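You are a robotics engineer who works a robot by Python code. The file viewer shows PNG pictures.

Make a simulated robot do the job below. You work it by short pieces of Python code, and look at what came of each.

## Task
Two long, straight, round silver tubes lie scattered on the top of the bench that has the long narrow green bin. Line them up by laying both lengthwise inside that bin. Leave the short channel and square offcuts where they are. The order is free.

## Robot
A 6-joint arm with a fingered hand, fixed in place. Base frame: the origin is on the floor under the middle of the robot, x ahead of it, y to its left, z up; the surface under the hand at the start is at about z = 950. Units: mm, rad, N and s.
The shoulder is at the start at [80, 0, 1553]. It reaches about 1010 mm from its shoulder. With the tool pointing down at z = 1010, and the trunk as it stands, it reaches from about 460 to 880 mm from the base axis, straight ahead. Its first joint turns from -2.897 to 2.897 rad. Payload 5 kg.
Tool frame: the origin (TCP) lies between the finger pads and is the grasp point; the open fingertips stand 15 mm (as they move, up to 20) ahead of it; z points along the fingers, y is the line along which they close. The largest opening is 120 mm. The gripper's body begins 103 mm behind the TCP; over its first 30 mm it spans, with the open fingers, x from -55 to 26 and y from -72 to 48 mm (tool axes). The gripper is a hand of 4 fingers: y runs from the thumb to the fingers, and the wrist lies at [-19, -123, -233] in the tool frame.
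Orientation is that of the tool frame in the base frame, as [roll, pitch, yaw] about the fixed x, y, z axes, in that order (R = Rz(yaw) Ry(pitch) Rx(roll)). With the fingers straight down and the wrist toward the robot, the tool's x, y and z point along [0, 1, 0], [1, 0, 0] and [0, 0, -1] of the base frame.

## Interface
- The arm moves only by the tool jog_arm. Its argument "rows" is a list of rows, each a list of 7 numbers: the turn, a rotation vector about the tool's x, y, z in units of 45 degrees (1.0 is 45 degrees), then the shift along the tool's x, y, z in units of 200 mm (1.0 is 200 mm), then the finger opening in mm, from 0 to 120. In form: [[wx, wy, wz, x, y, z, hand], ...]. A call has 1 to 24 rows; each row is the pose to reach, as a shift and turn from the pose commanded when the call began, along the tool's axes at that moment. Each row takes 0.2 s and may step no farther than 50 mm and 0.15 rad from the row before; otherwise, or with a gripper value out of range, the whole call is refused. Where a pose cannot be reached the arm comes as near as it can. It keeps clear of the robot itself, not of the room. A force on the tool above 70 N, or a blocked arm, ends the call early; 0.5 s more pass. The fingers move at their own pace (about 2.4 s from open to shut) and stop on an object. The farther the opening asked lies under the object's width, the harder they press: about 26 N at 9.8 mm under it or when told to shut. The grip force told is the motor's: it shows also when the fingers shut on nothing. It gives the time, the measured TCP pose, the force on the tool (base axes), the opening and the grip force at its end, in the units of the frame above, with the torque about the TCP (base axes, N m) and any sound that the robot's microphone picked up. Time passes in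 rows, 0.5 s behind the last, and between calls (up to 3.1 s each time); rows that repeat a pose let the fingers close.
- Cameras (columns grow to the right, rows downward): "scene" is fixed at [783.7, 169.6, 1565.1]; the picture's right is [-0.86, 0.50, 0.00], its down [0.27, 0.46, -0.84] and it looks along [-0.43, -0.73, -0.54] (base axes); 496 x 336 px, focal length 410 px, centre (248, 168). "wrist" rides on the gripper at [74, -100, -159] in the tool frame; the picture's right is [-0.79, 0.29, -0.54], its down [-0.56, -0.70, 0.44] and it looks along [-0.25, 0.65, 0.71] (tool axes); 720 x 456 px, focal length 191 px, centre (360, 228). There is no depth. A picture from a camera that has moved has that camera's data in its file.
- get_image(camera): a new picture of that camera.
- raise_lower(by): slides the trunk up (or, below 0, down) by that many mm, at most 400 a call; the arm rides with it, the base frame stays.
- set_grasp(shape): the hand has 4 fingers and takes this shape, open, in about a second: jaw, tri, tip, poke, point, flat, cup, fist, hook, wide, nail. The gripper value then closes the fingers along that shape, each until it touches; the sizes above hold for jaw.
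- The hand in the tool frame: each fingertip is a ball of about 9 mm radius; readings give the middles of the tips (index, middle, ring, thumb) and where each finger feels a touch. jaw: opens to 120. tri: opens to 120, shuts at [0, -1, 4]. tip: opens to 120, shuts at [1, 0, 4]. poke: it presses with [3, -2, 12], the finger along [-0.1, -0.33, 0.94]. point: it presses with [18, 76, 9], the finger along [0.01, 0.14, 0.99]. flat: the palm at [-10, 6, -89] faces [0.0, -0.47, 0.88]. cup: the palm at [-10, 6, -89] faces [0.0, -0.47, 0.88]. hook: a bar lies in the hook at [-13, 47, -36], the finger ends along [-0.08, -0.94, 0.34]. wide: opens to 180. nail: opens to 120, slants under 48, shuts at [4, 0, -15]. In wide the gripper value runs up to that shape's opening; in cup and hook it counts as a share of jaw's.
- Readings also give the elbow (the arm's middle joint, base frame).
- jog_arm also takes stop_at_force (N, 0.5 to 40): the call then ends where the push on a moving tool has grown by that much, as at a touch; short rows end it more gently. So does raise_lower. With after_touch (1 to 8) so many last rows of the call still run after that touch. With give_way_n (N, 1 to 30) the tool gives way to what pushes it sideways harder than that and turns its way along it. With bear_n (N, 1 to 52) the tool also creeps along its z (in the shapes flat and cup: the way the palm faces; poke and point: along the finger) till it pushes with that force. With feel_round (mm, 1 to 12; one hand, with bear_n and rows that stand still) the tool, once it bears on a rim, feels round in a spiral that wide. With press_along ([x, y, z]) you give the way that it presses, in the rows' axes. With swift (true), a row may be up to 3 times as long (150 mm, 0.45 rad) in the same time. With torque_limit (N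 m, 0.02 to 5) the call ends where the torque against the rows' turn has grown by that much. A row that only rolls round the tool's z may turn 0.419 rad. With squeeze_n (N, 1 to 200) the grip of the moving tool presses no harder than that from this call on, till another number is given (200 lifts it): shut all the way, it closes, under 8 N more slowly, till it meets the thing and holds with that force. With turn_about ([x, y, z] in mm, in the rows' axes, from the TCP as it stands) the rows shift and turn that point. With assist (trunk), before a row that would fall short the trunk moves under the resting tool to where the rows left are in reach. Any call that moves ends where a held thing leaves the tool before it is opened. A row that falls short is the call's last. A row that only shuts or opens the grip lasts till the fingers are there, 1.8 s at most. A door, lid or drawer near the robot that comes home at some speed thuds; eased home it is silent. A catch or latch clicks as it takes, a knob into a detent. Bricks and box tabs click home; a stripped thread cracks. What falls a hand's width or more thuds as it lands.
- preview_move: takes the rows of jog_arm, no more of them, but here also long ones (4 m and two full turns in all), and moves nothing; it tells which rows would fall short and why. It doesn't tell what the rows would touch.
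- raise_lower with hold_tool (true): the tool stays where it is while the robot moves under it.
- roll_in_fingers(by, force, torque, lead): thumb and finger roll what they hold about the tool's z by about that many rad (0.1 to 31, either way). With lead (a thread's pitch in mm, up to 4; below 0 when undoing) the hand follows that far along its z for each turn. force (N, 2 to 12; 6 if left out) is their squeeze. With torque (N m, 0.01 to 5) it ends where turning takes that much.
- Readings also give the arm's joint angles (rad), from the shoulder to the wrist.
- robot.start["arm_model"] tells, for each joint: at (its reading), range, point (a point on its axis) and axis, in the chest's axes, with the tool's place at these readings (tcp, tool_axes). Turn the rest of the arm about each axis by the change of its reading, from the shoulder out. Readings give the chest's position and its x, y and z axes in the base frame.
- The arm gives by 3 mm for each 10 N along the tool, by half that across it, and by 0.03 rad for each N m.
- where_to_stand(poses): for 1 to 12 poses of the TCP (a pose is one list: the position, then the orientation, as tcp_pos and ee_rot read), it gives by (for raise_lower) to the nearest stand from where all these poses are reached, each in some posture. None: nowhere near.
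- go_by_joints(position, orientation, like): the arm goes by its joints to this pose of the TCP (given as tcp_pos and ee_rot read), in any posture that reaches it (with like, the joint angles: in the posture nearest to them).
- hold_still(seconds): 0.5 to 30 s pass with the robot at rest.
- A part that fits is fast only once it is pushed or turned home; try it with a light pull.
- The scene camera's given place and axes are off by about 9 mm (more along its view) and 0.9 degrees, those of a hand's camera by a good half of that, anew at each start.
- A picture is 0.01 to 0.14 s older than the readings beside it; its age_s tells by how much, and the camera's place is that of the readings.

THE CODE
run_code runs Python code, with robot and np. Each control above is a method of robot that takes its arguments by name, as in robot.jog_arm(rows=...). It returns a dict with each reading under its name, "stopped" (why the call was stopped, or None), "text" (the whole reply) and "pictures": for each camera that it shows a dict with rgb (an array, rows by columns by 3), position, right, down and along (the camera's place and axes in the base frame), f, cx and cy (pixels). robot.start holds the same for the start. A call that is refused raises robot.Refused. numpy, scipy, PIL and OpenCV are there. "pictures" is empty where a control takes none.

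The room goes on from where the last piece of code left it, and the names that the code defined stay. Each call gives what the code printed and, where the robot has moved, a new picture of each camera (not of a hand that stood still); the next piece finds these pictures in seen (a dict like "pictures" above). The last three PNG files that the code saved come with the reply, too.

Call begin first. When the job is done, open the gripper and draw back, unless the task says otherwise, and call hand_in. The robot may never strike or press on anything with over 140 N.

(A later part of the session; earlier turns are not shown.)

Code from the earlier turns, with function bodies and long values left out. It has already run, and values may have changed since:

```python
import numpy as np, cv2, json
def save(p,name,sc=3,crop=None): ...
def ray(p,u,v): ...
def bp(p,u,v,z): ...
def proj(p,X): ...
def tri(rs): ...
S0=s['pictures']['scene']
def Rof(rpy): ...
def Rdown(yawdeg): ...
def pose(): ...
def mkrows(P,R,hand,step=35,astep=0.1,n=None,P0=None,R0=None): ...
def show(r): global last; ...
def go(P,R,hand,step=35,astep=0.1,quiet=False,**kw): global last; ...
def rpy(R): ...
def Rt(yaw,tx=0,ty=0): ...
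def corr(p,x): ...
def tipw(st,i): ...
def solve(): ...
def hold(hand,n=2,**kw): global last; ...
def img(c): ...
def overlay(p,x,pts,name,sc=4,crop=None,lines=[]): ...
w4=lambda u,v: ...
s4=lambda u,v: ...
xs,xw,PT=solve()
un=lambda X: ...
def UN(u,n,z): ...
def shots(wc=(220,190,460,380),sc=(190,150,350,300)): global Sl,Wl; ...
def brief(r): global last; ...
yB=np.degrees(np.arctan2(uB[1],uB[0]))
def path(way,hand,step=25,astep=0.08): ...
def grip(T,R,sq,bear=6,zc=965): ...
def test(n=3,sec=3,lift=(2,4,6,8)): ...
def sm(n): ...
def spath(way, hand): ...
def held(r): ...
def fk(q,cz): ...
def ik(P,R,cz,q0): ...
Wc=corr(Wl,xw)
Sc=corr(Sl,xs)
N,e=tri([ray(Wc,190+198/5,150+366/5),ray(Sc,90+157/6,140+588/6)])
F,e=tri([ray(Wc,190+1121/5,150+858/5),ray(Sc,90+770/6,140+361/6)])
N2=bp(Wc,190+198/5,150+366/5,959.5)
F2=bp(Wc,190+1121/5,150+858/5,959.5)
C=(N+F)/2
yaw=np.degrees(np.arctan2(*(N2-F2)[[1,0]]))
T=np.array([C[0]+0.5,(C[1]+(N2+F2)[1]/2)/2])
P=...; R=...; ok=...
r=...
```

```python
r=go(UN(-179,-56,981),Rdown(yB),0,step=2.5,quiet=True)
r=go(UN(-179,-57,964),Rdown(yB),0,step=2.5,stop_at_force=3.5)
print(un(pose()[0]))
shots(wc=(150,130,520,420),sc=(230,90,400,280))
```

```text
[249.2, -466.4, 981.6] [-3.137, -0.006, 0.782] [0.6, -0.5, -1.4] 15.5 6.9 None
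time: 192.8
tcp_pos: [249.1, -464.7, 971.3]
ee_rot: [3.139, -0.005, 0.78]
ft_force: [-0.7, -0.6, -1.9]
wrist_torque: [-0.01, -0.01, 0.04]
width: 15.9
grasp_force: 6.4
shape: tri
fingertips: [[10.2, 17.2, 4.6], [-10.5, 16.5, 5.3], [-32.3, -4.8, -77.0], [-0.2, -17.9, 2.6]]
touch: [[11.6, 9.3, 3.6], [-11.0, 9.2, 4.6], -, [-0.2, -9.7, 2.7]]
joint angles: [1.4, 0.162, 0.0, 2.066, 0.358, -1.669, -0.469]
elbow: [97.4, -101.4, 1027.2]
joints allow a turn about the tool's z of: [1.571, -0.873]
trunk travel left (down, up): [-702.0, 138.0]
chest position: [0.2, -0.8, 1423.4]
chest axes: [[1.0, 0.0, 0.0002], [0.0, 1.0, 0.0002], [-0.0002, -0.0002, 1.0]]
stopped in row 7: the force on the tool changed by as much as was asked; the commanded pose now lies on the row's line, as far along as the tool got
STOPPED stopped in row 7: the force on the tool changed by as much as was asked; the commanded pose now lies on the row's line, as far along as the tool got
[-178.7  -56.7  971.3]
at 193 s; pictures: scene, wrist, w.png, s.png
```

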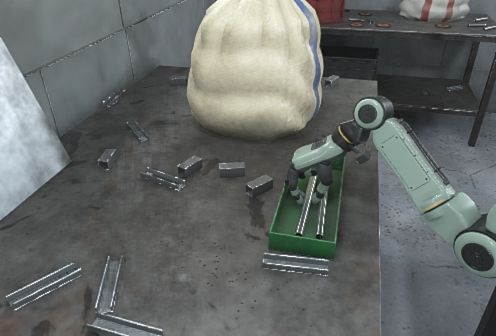

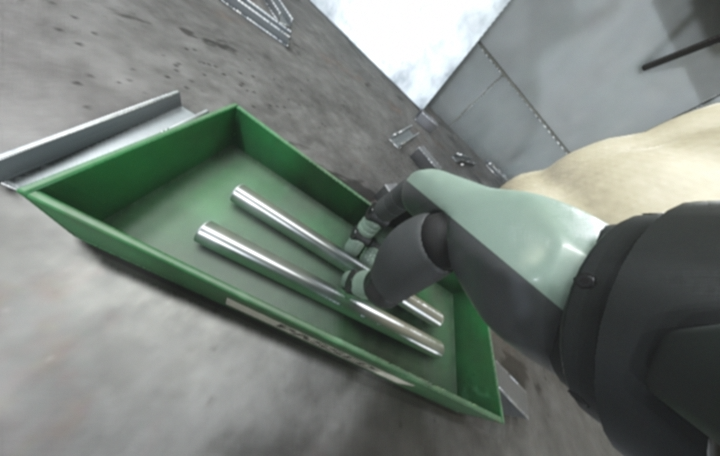

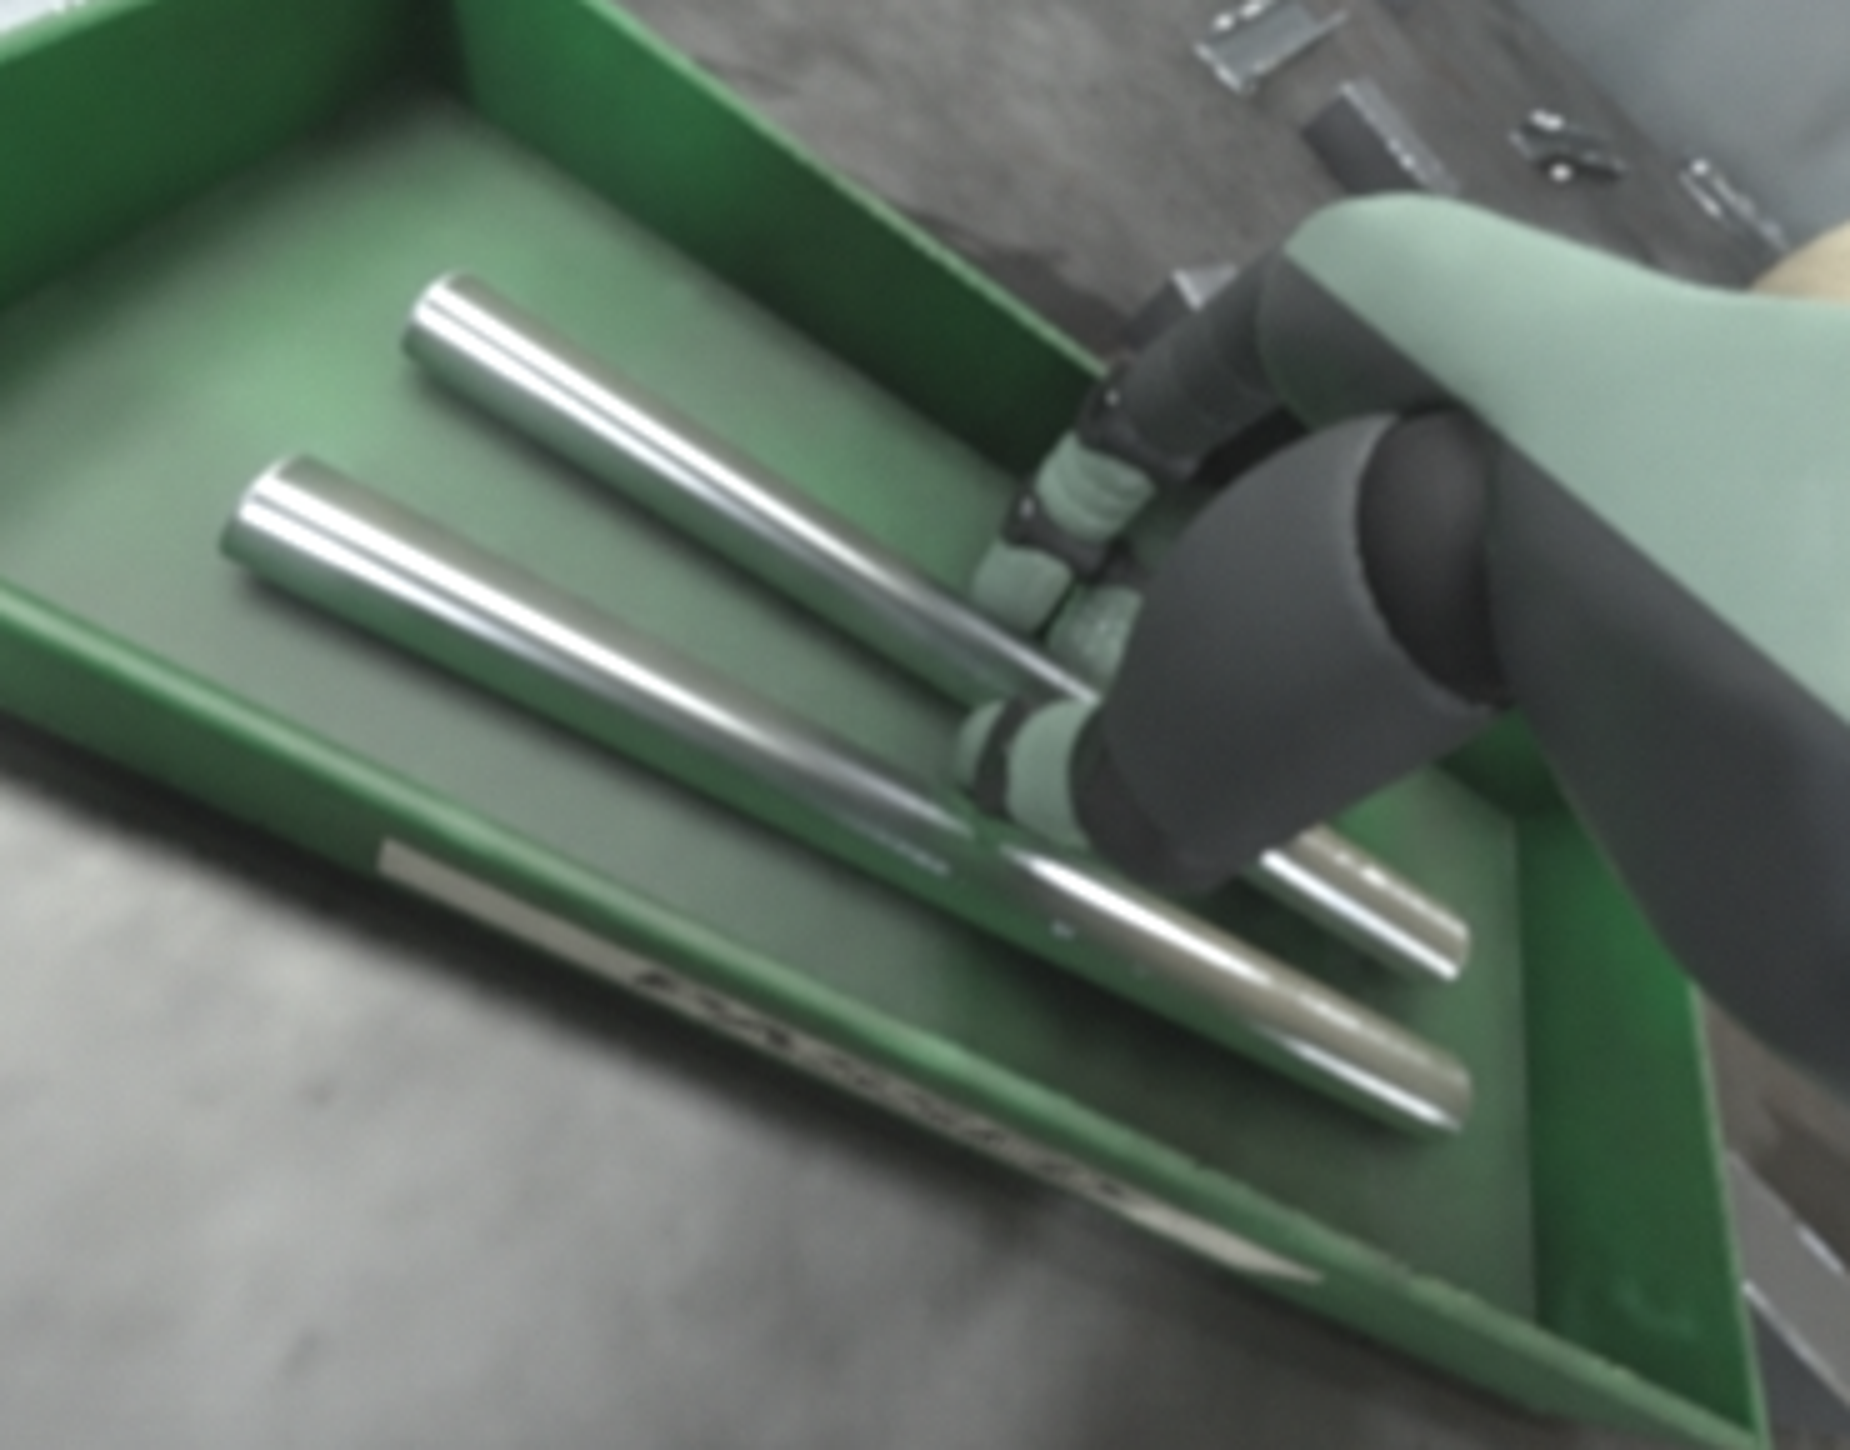

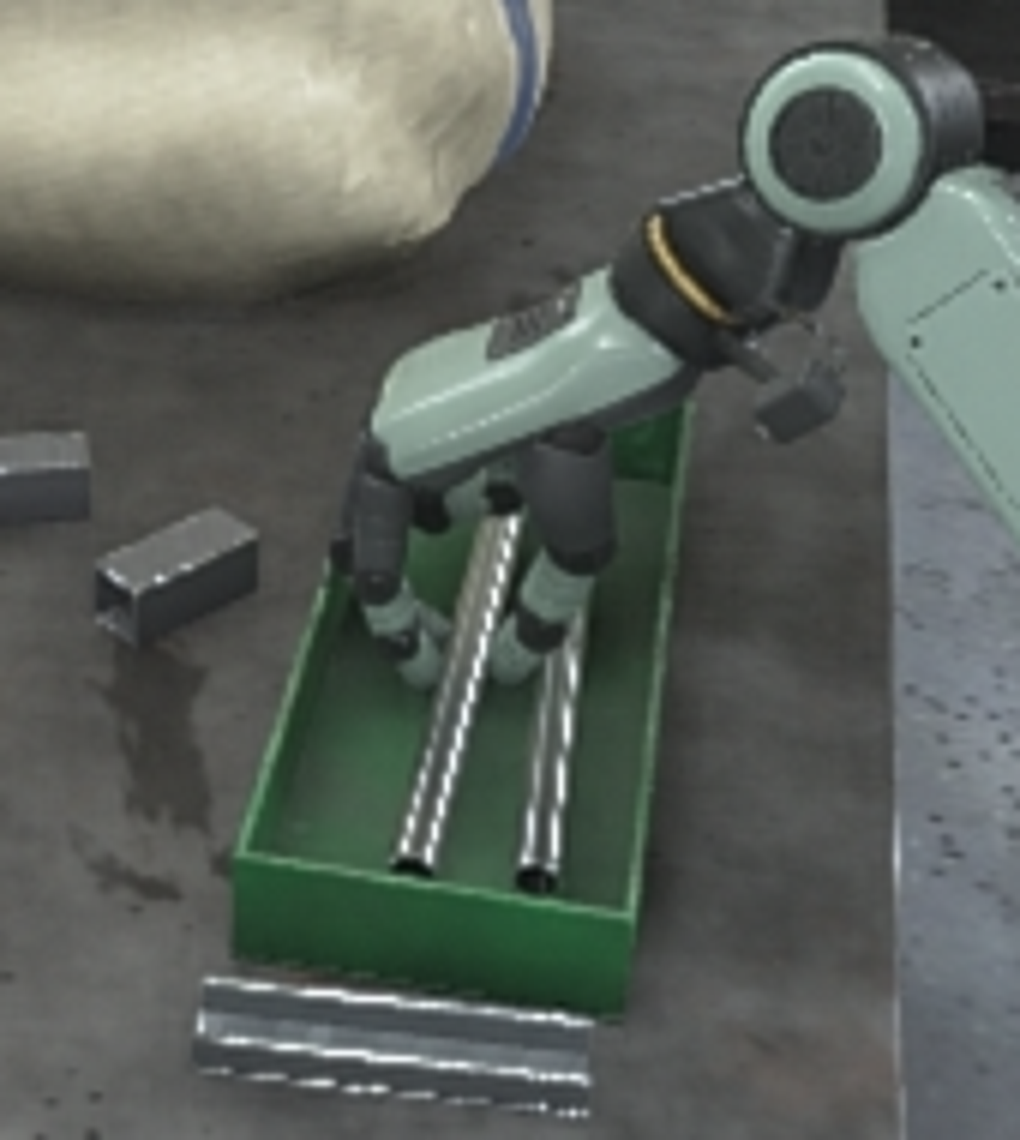

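```python
r=robot.jog_arm(rows=[[0,0,0,0,-0.5/200,1/200,0],[0,0,0,0,-1/200,2/200,0]]);brief(r)
r=hold(22,4);brief(r)
P,R=pose()
r=robot.jog_arm(rows=spath([(P+[0,0,18],R,5),(P+[0,0,110],R,7)],22));brief(r)
r=robot.hold_still(seconds=2);brief(r)
shots(wc=(150,130,520,420),sc=(230,90,400,280))
```

```text
193.6 [248.5, -463.7, 970.7] F [-1.9, 1.4, 1.6] w 15.9 6.6 touch [[12.4, 8.9, 4.0], [-10.4, 57.9, -28.5], None, [-0.4, -12.3, 3.5]] None
195.4 [247.0, -463.5, 971.0] F [-1.21, 1.38, 1.78] w 23.1 0.0 touch [None, [-10.1, 60.5, -29.4], None, [0.2, -33.0, 3.2]] None
198.1 [249.1, -464.2, 1080.2] F [-0.3, -0.5, -0.2] w 22.7 0.1 touch None None
200.1 [249.1, -464.0, 1079.8] F [-0.1, -0.11, 0.07] w 22.7 0.1 touch None None
at 200 s; pictures: scene, wrist, w.png, s.png
```

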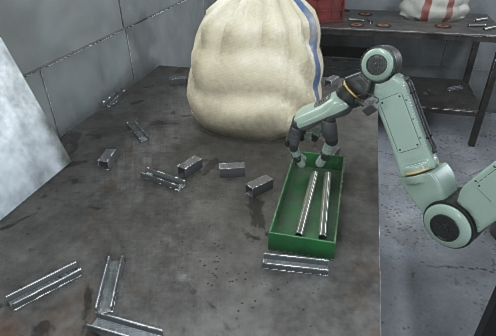

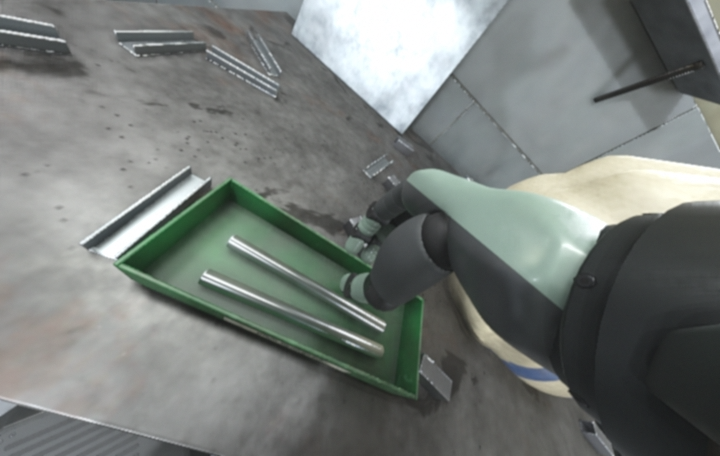

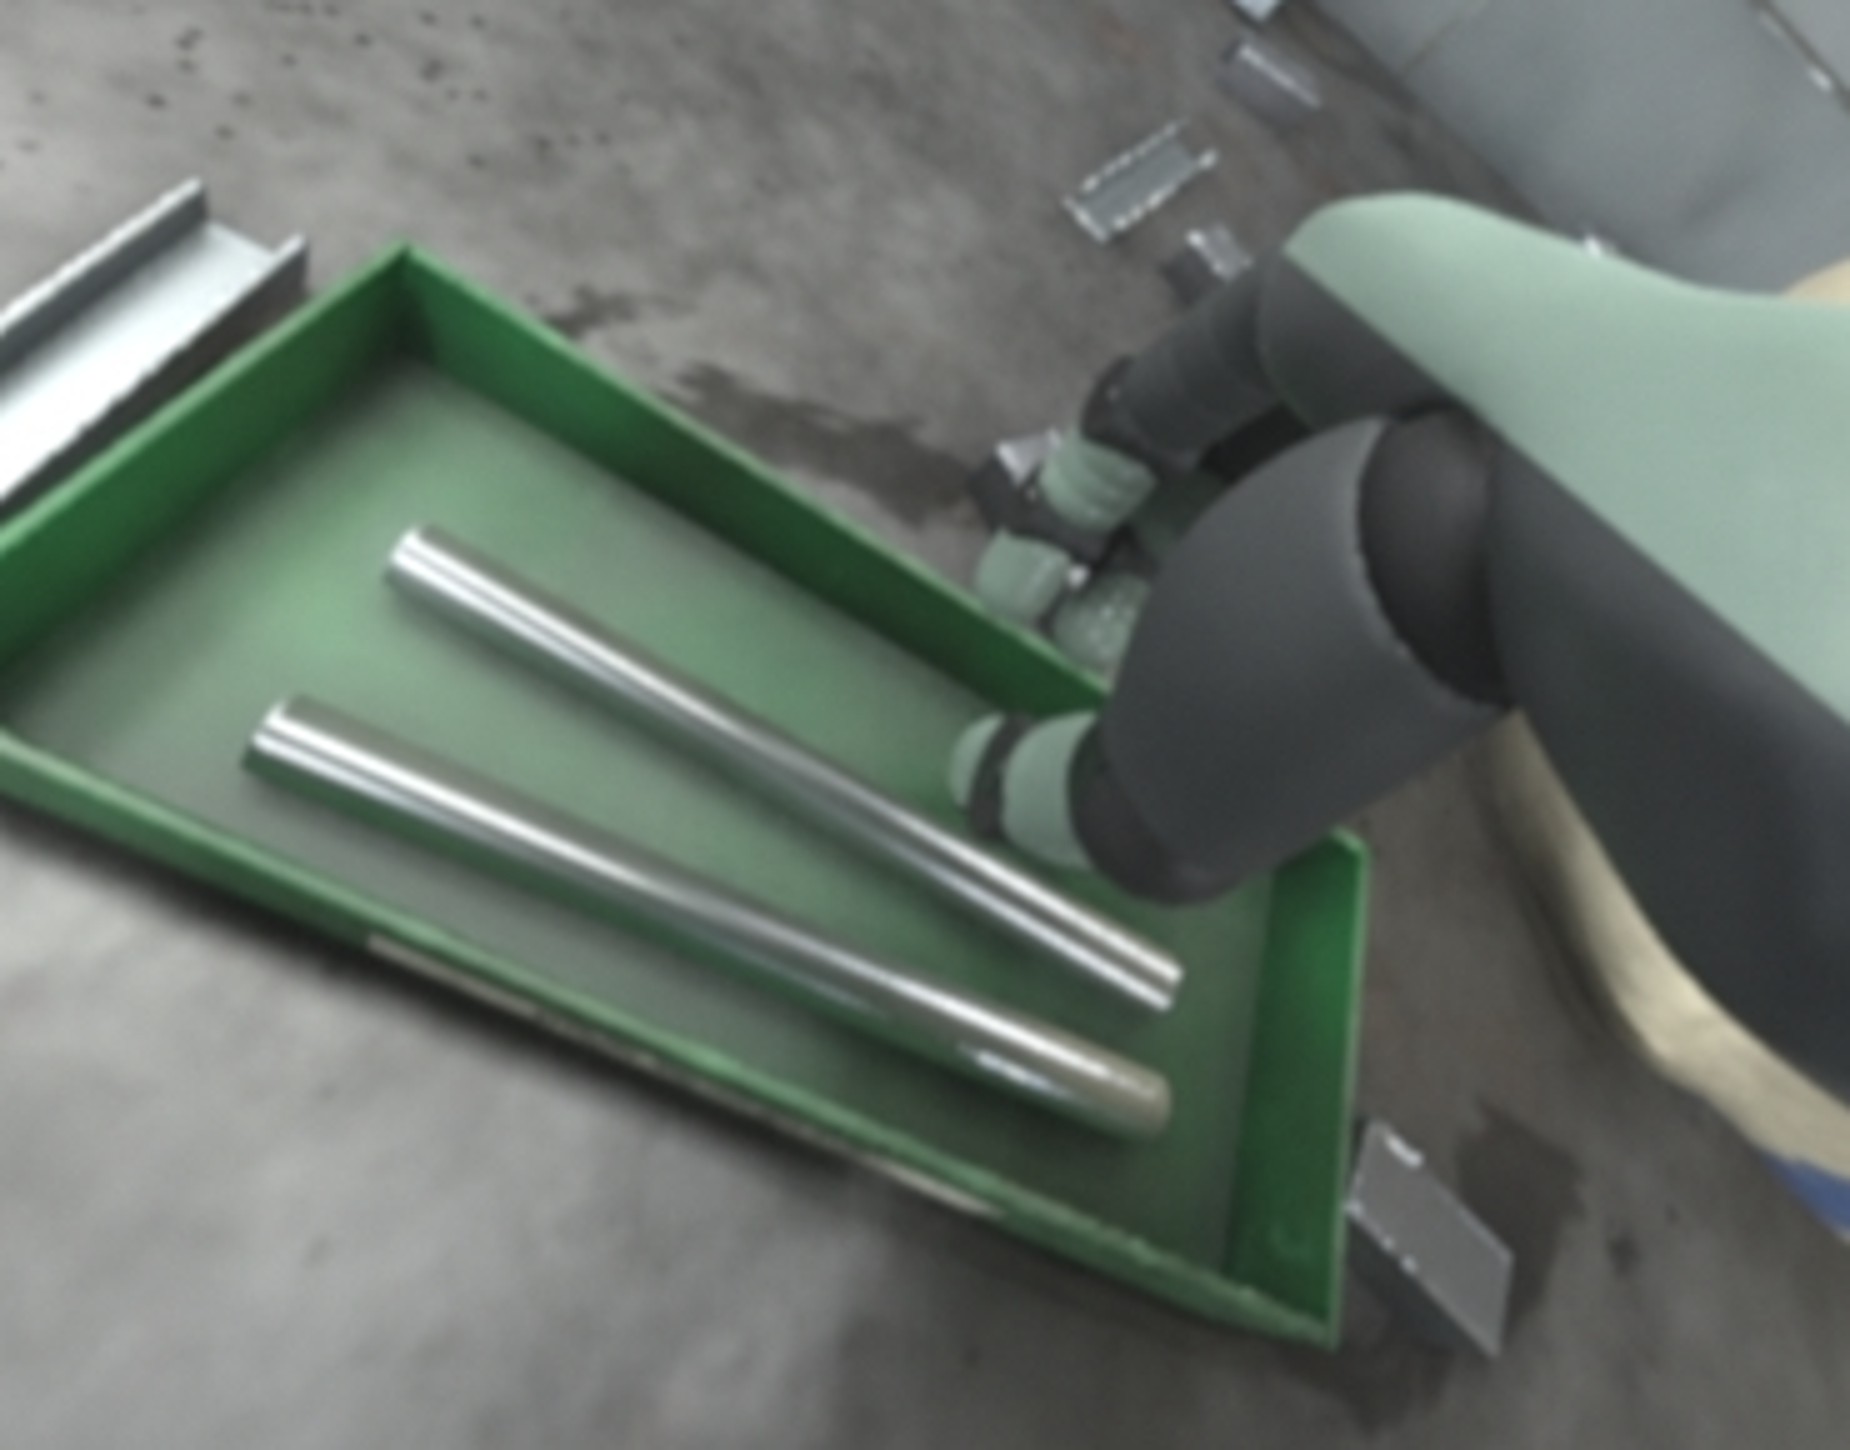

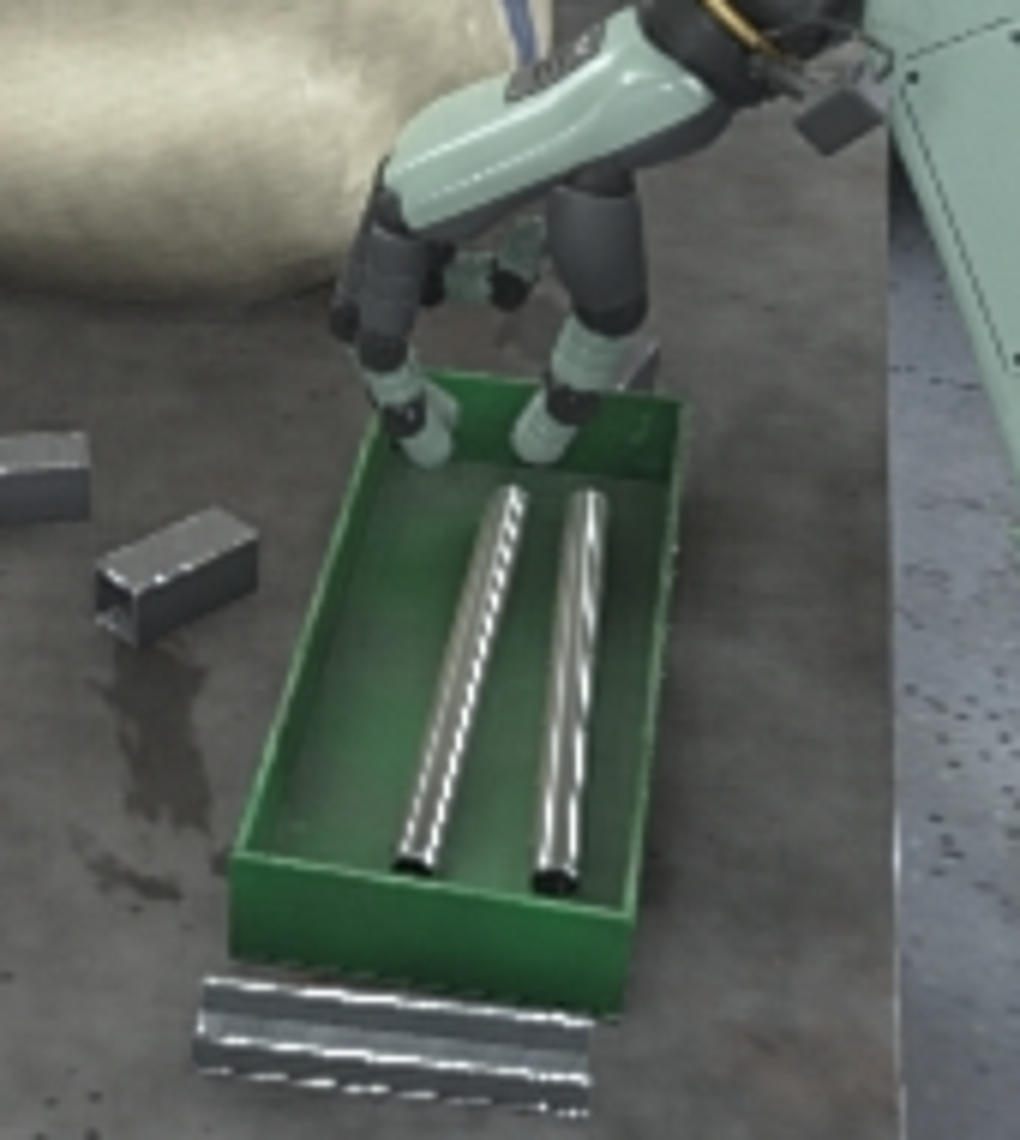

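```python
Wc=corr(Wl,xw);Sc=corr(Sl,xs)
def T2(w,s_): return tri([ray(Wc,150+w[0]/5,130+w[1]/5),ray(Sc,230+s_[0]/6,90+s_[1]/6)])
E={}
for k,w,s_ in [('Bn',(402,555),(413,868)),('Bf',(1176,988),(512,498)),('An',(266,733),(554,882)),('Af',(1160,1105),(590,502)),('nl',(404,243),(232,853)),('fr',(1337,1347),(690,402))]:
    X,e=T2(w,s_);E[k]=un(X);print(k,E[k],e)
for t in 'AB':
    d=E[t+'n']-E[t+'f'];print(t,np.degrees(np.arctan2(d[1],d[0])),np.linalg.norm(d))
```

```text
Bn [-46.6 -57.1 962.3] [1.2, 1.2]
Bf [-310.5  -60.   962.3] [1.8, 1.8]
An [ -52.3 -107.8  961.8] [0.7, 0.7]
Af [-311.1  -94.4  964.9] [2.1, 2.1]
nl [ -0.4   1.9 996.1] [0.9, 0.9]
fr [-362.5 -133.4  992.7] [1.3, 1.3]
A -2.951402857441614 259.1505471822956
B 0.6220376529898639 263.8997664692025
at 200 s; pictures: none, as the robot has not moved
```

```python
r=robot.raise_lower(by=130);brief(r)
r=robot.set_grasp(shape='jaw');brief(r)
r=hold(120,2);brief(r)
r=robot.hold_still(seconds=3);show(r)
Sf=img('scene');Wf=img('wrist')
save(Sf,'final_scene.png',3);save(Wf,'final_wrist.png',2)
d=np.abs(cv2.GaussianBlur(Sf['rgb'].astype(np.float32),(0,0),1)-cv2.GaussianBlur(S0['rgb'].astype(np.float32),(0,0),1))
save(np.clip(d*4,0,255),'diff.png',2)
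```

```text
202.2 [249.5, -464.3, 1207.6] F [0.4, 0.7, -0.5] w 22.7 0.1 touch None None
203.1 [251.3, -462.4, 1209.2] F [-0.6, 0.2, -0.8] w 114.8 0.1 touch None None
203.7 [251.3, -462.4, 1209.4] F [0.0, 0.07, 0.0] w 118.9 0.1 touch None None
time: 206.7
tcp_pos: [251.3, -462.4, 1209.5]
ee_rot: [-3.14, -0.002, 0.782]
ft_force: [-0.1, 0.2, 0.5]
mean force: [-0.03, -0.06, -0.21]
wrist_torque: [0.02, 0.01, 0.03]
width: 118.9
grasp_force: 0.0
shape: jaw
fingertips: [[8.5, 66.9, 4.4], [-13.7, 69.4, 5.3], [-35.0, 69.8, -0.2], [0.8, -69.9, 1.9]]
joint angles: [1.398, 0.344, 0.0, 2.203, 0.386, -1.967, -0.349]
elbow: [109.2, -173.0, 1179.7]
trunk travel left (down, up): [-832.0, 8.0]
chest position: [-0.5, 0.3, 1552.3]
chest axes: [[1.0, 0.0, 0.0], [0.0, 1.0, 0.0002], [0.0, -0.0002, 1.0]]
at 207 s; pictures: scene, wrist, final_scene.png, final_wrist.png, diff.png
```

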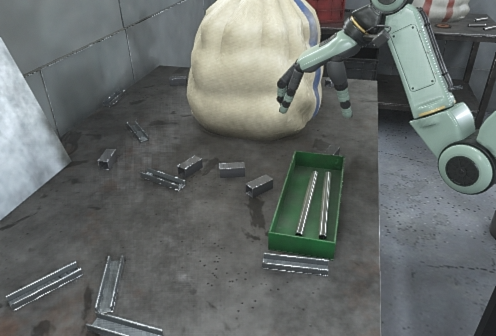

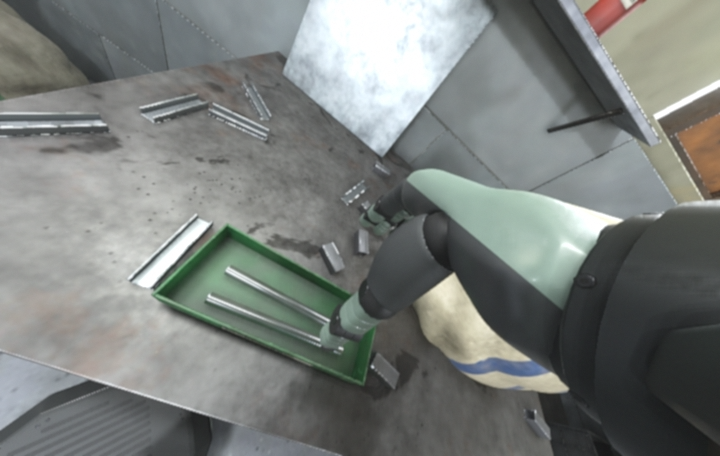

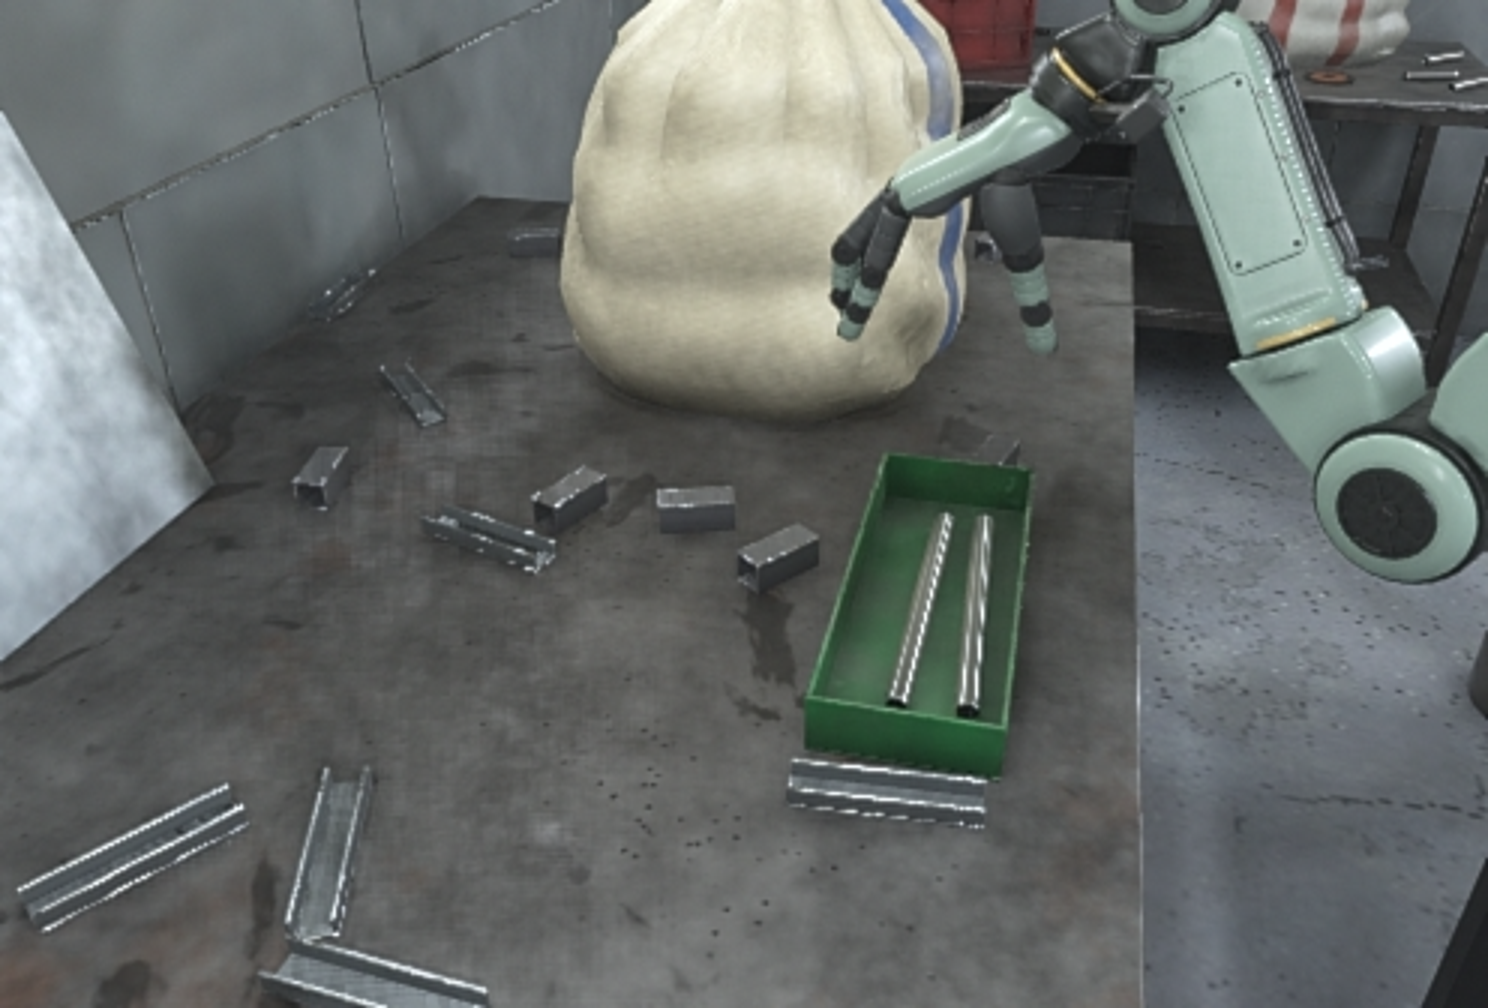

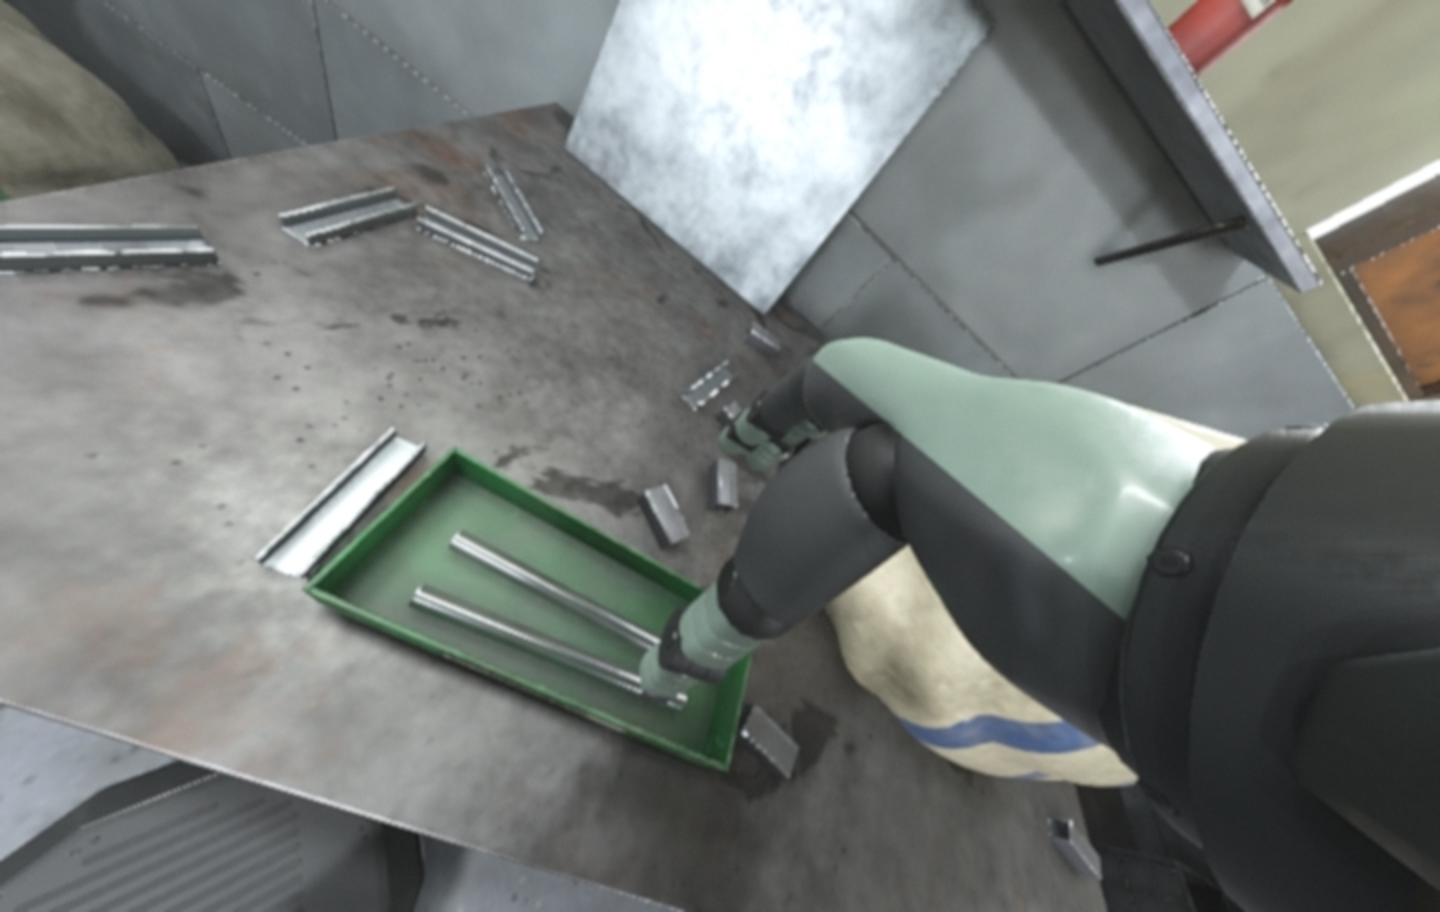

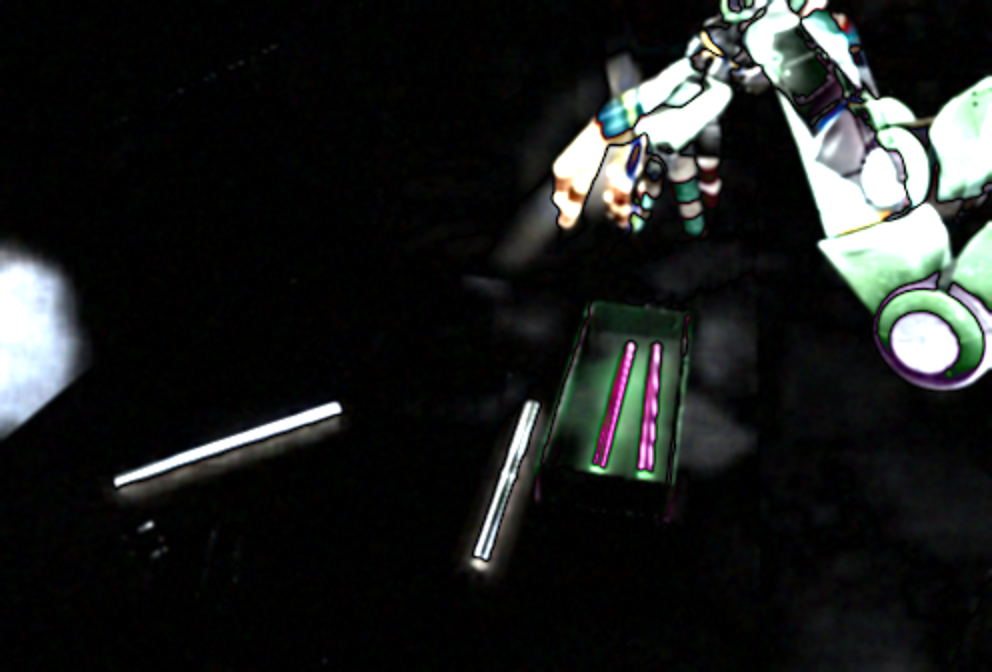

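Request:
hand_in()

```text
Handed in.
```

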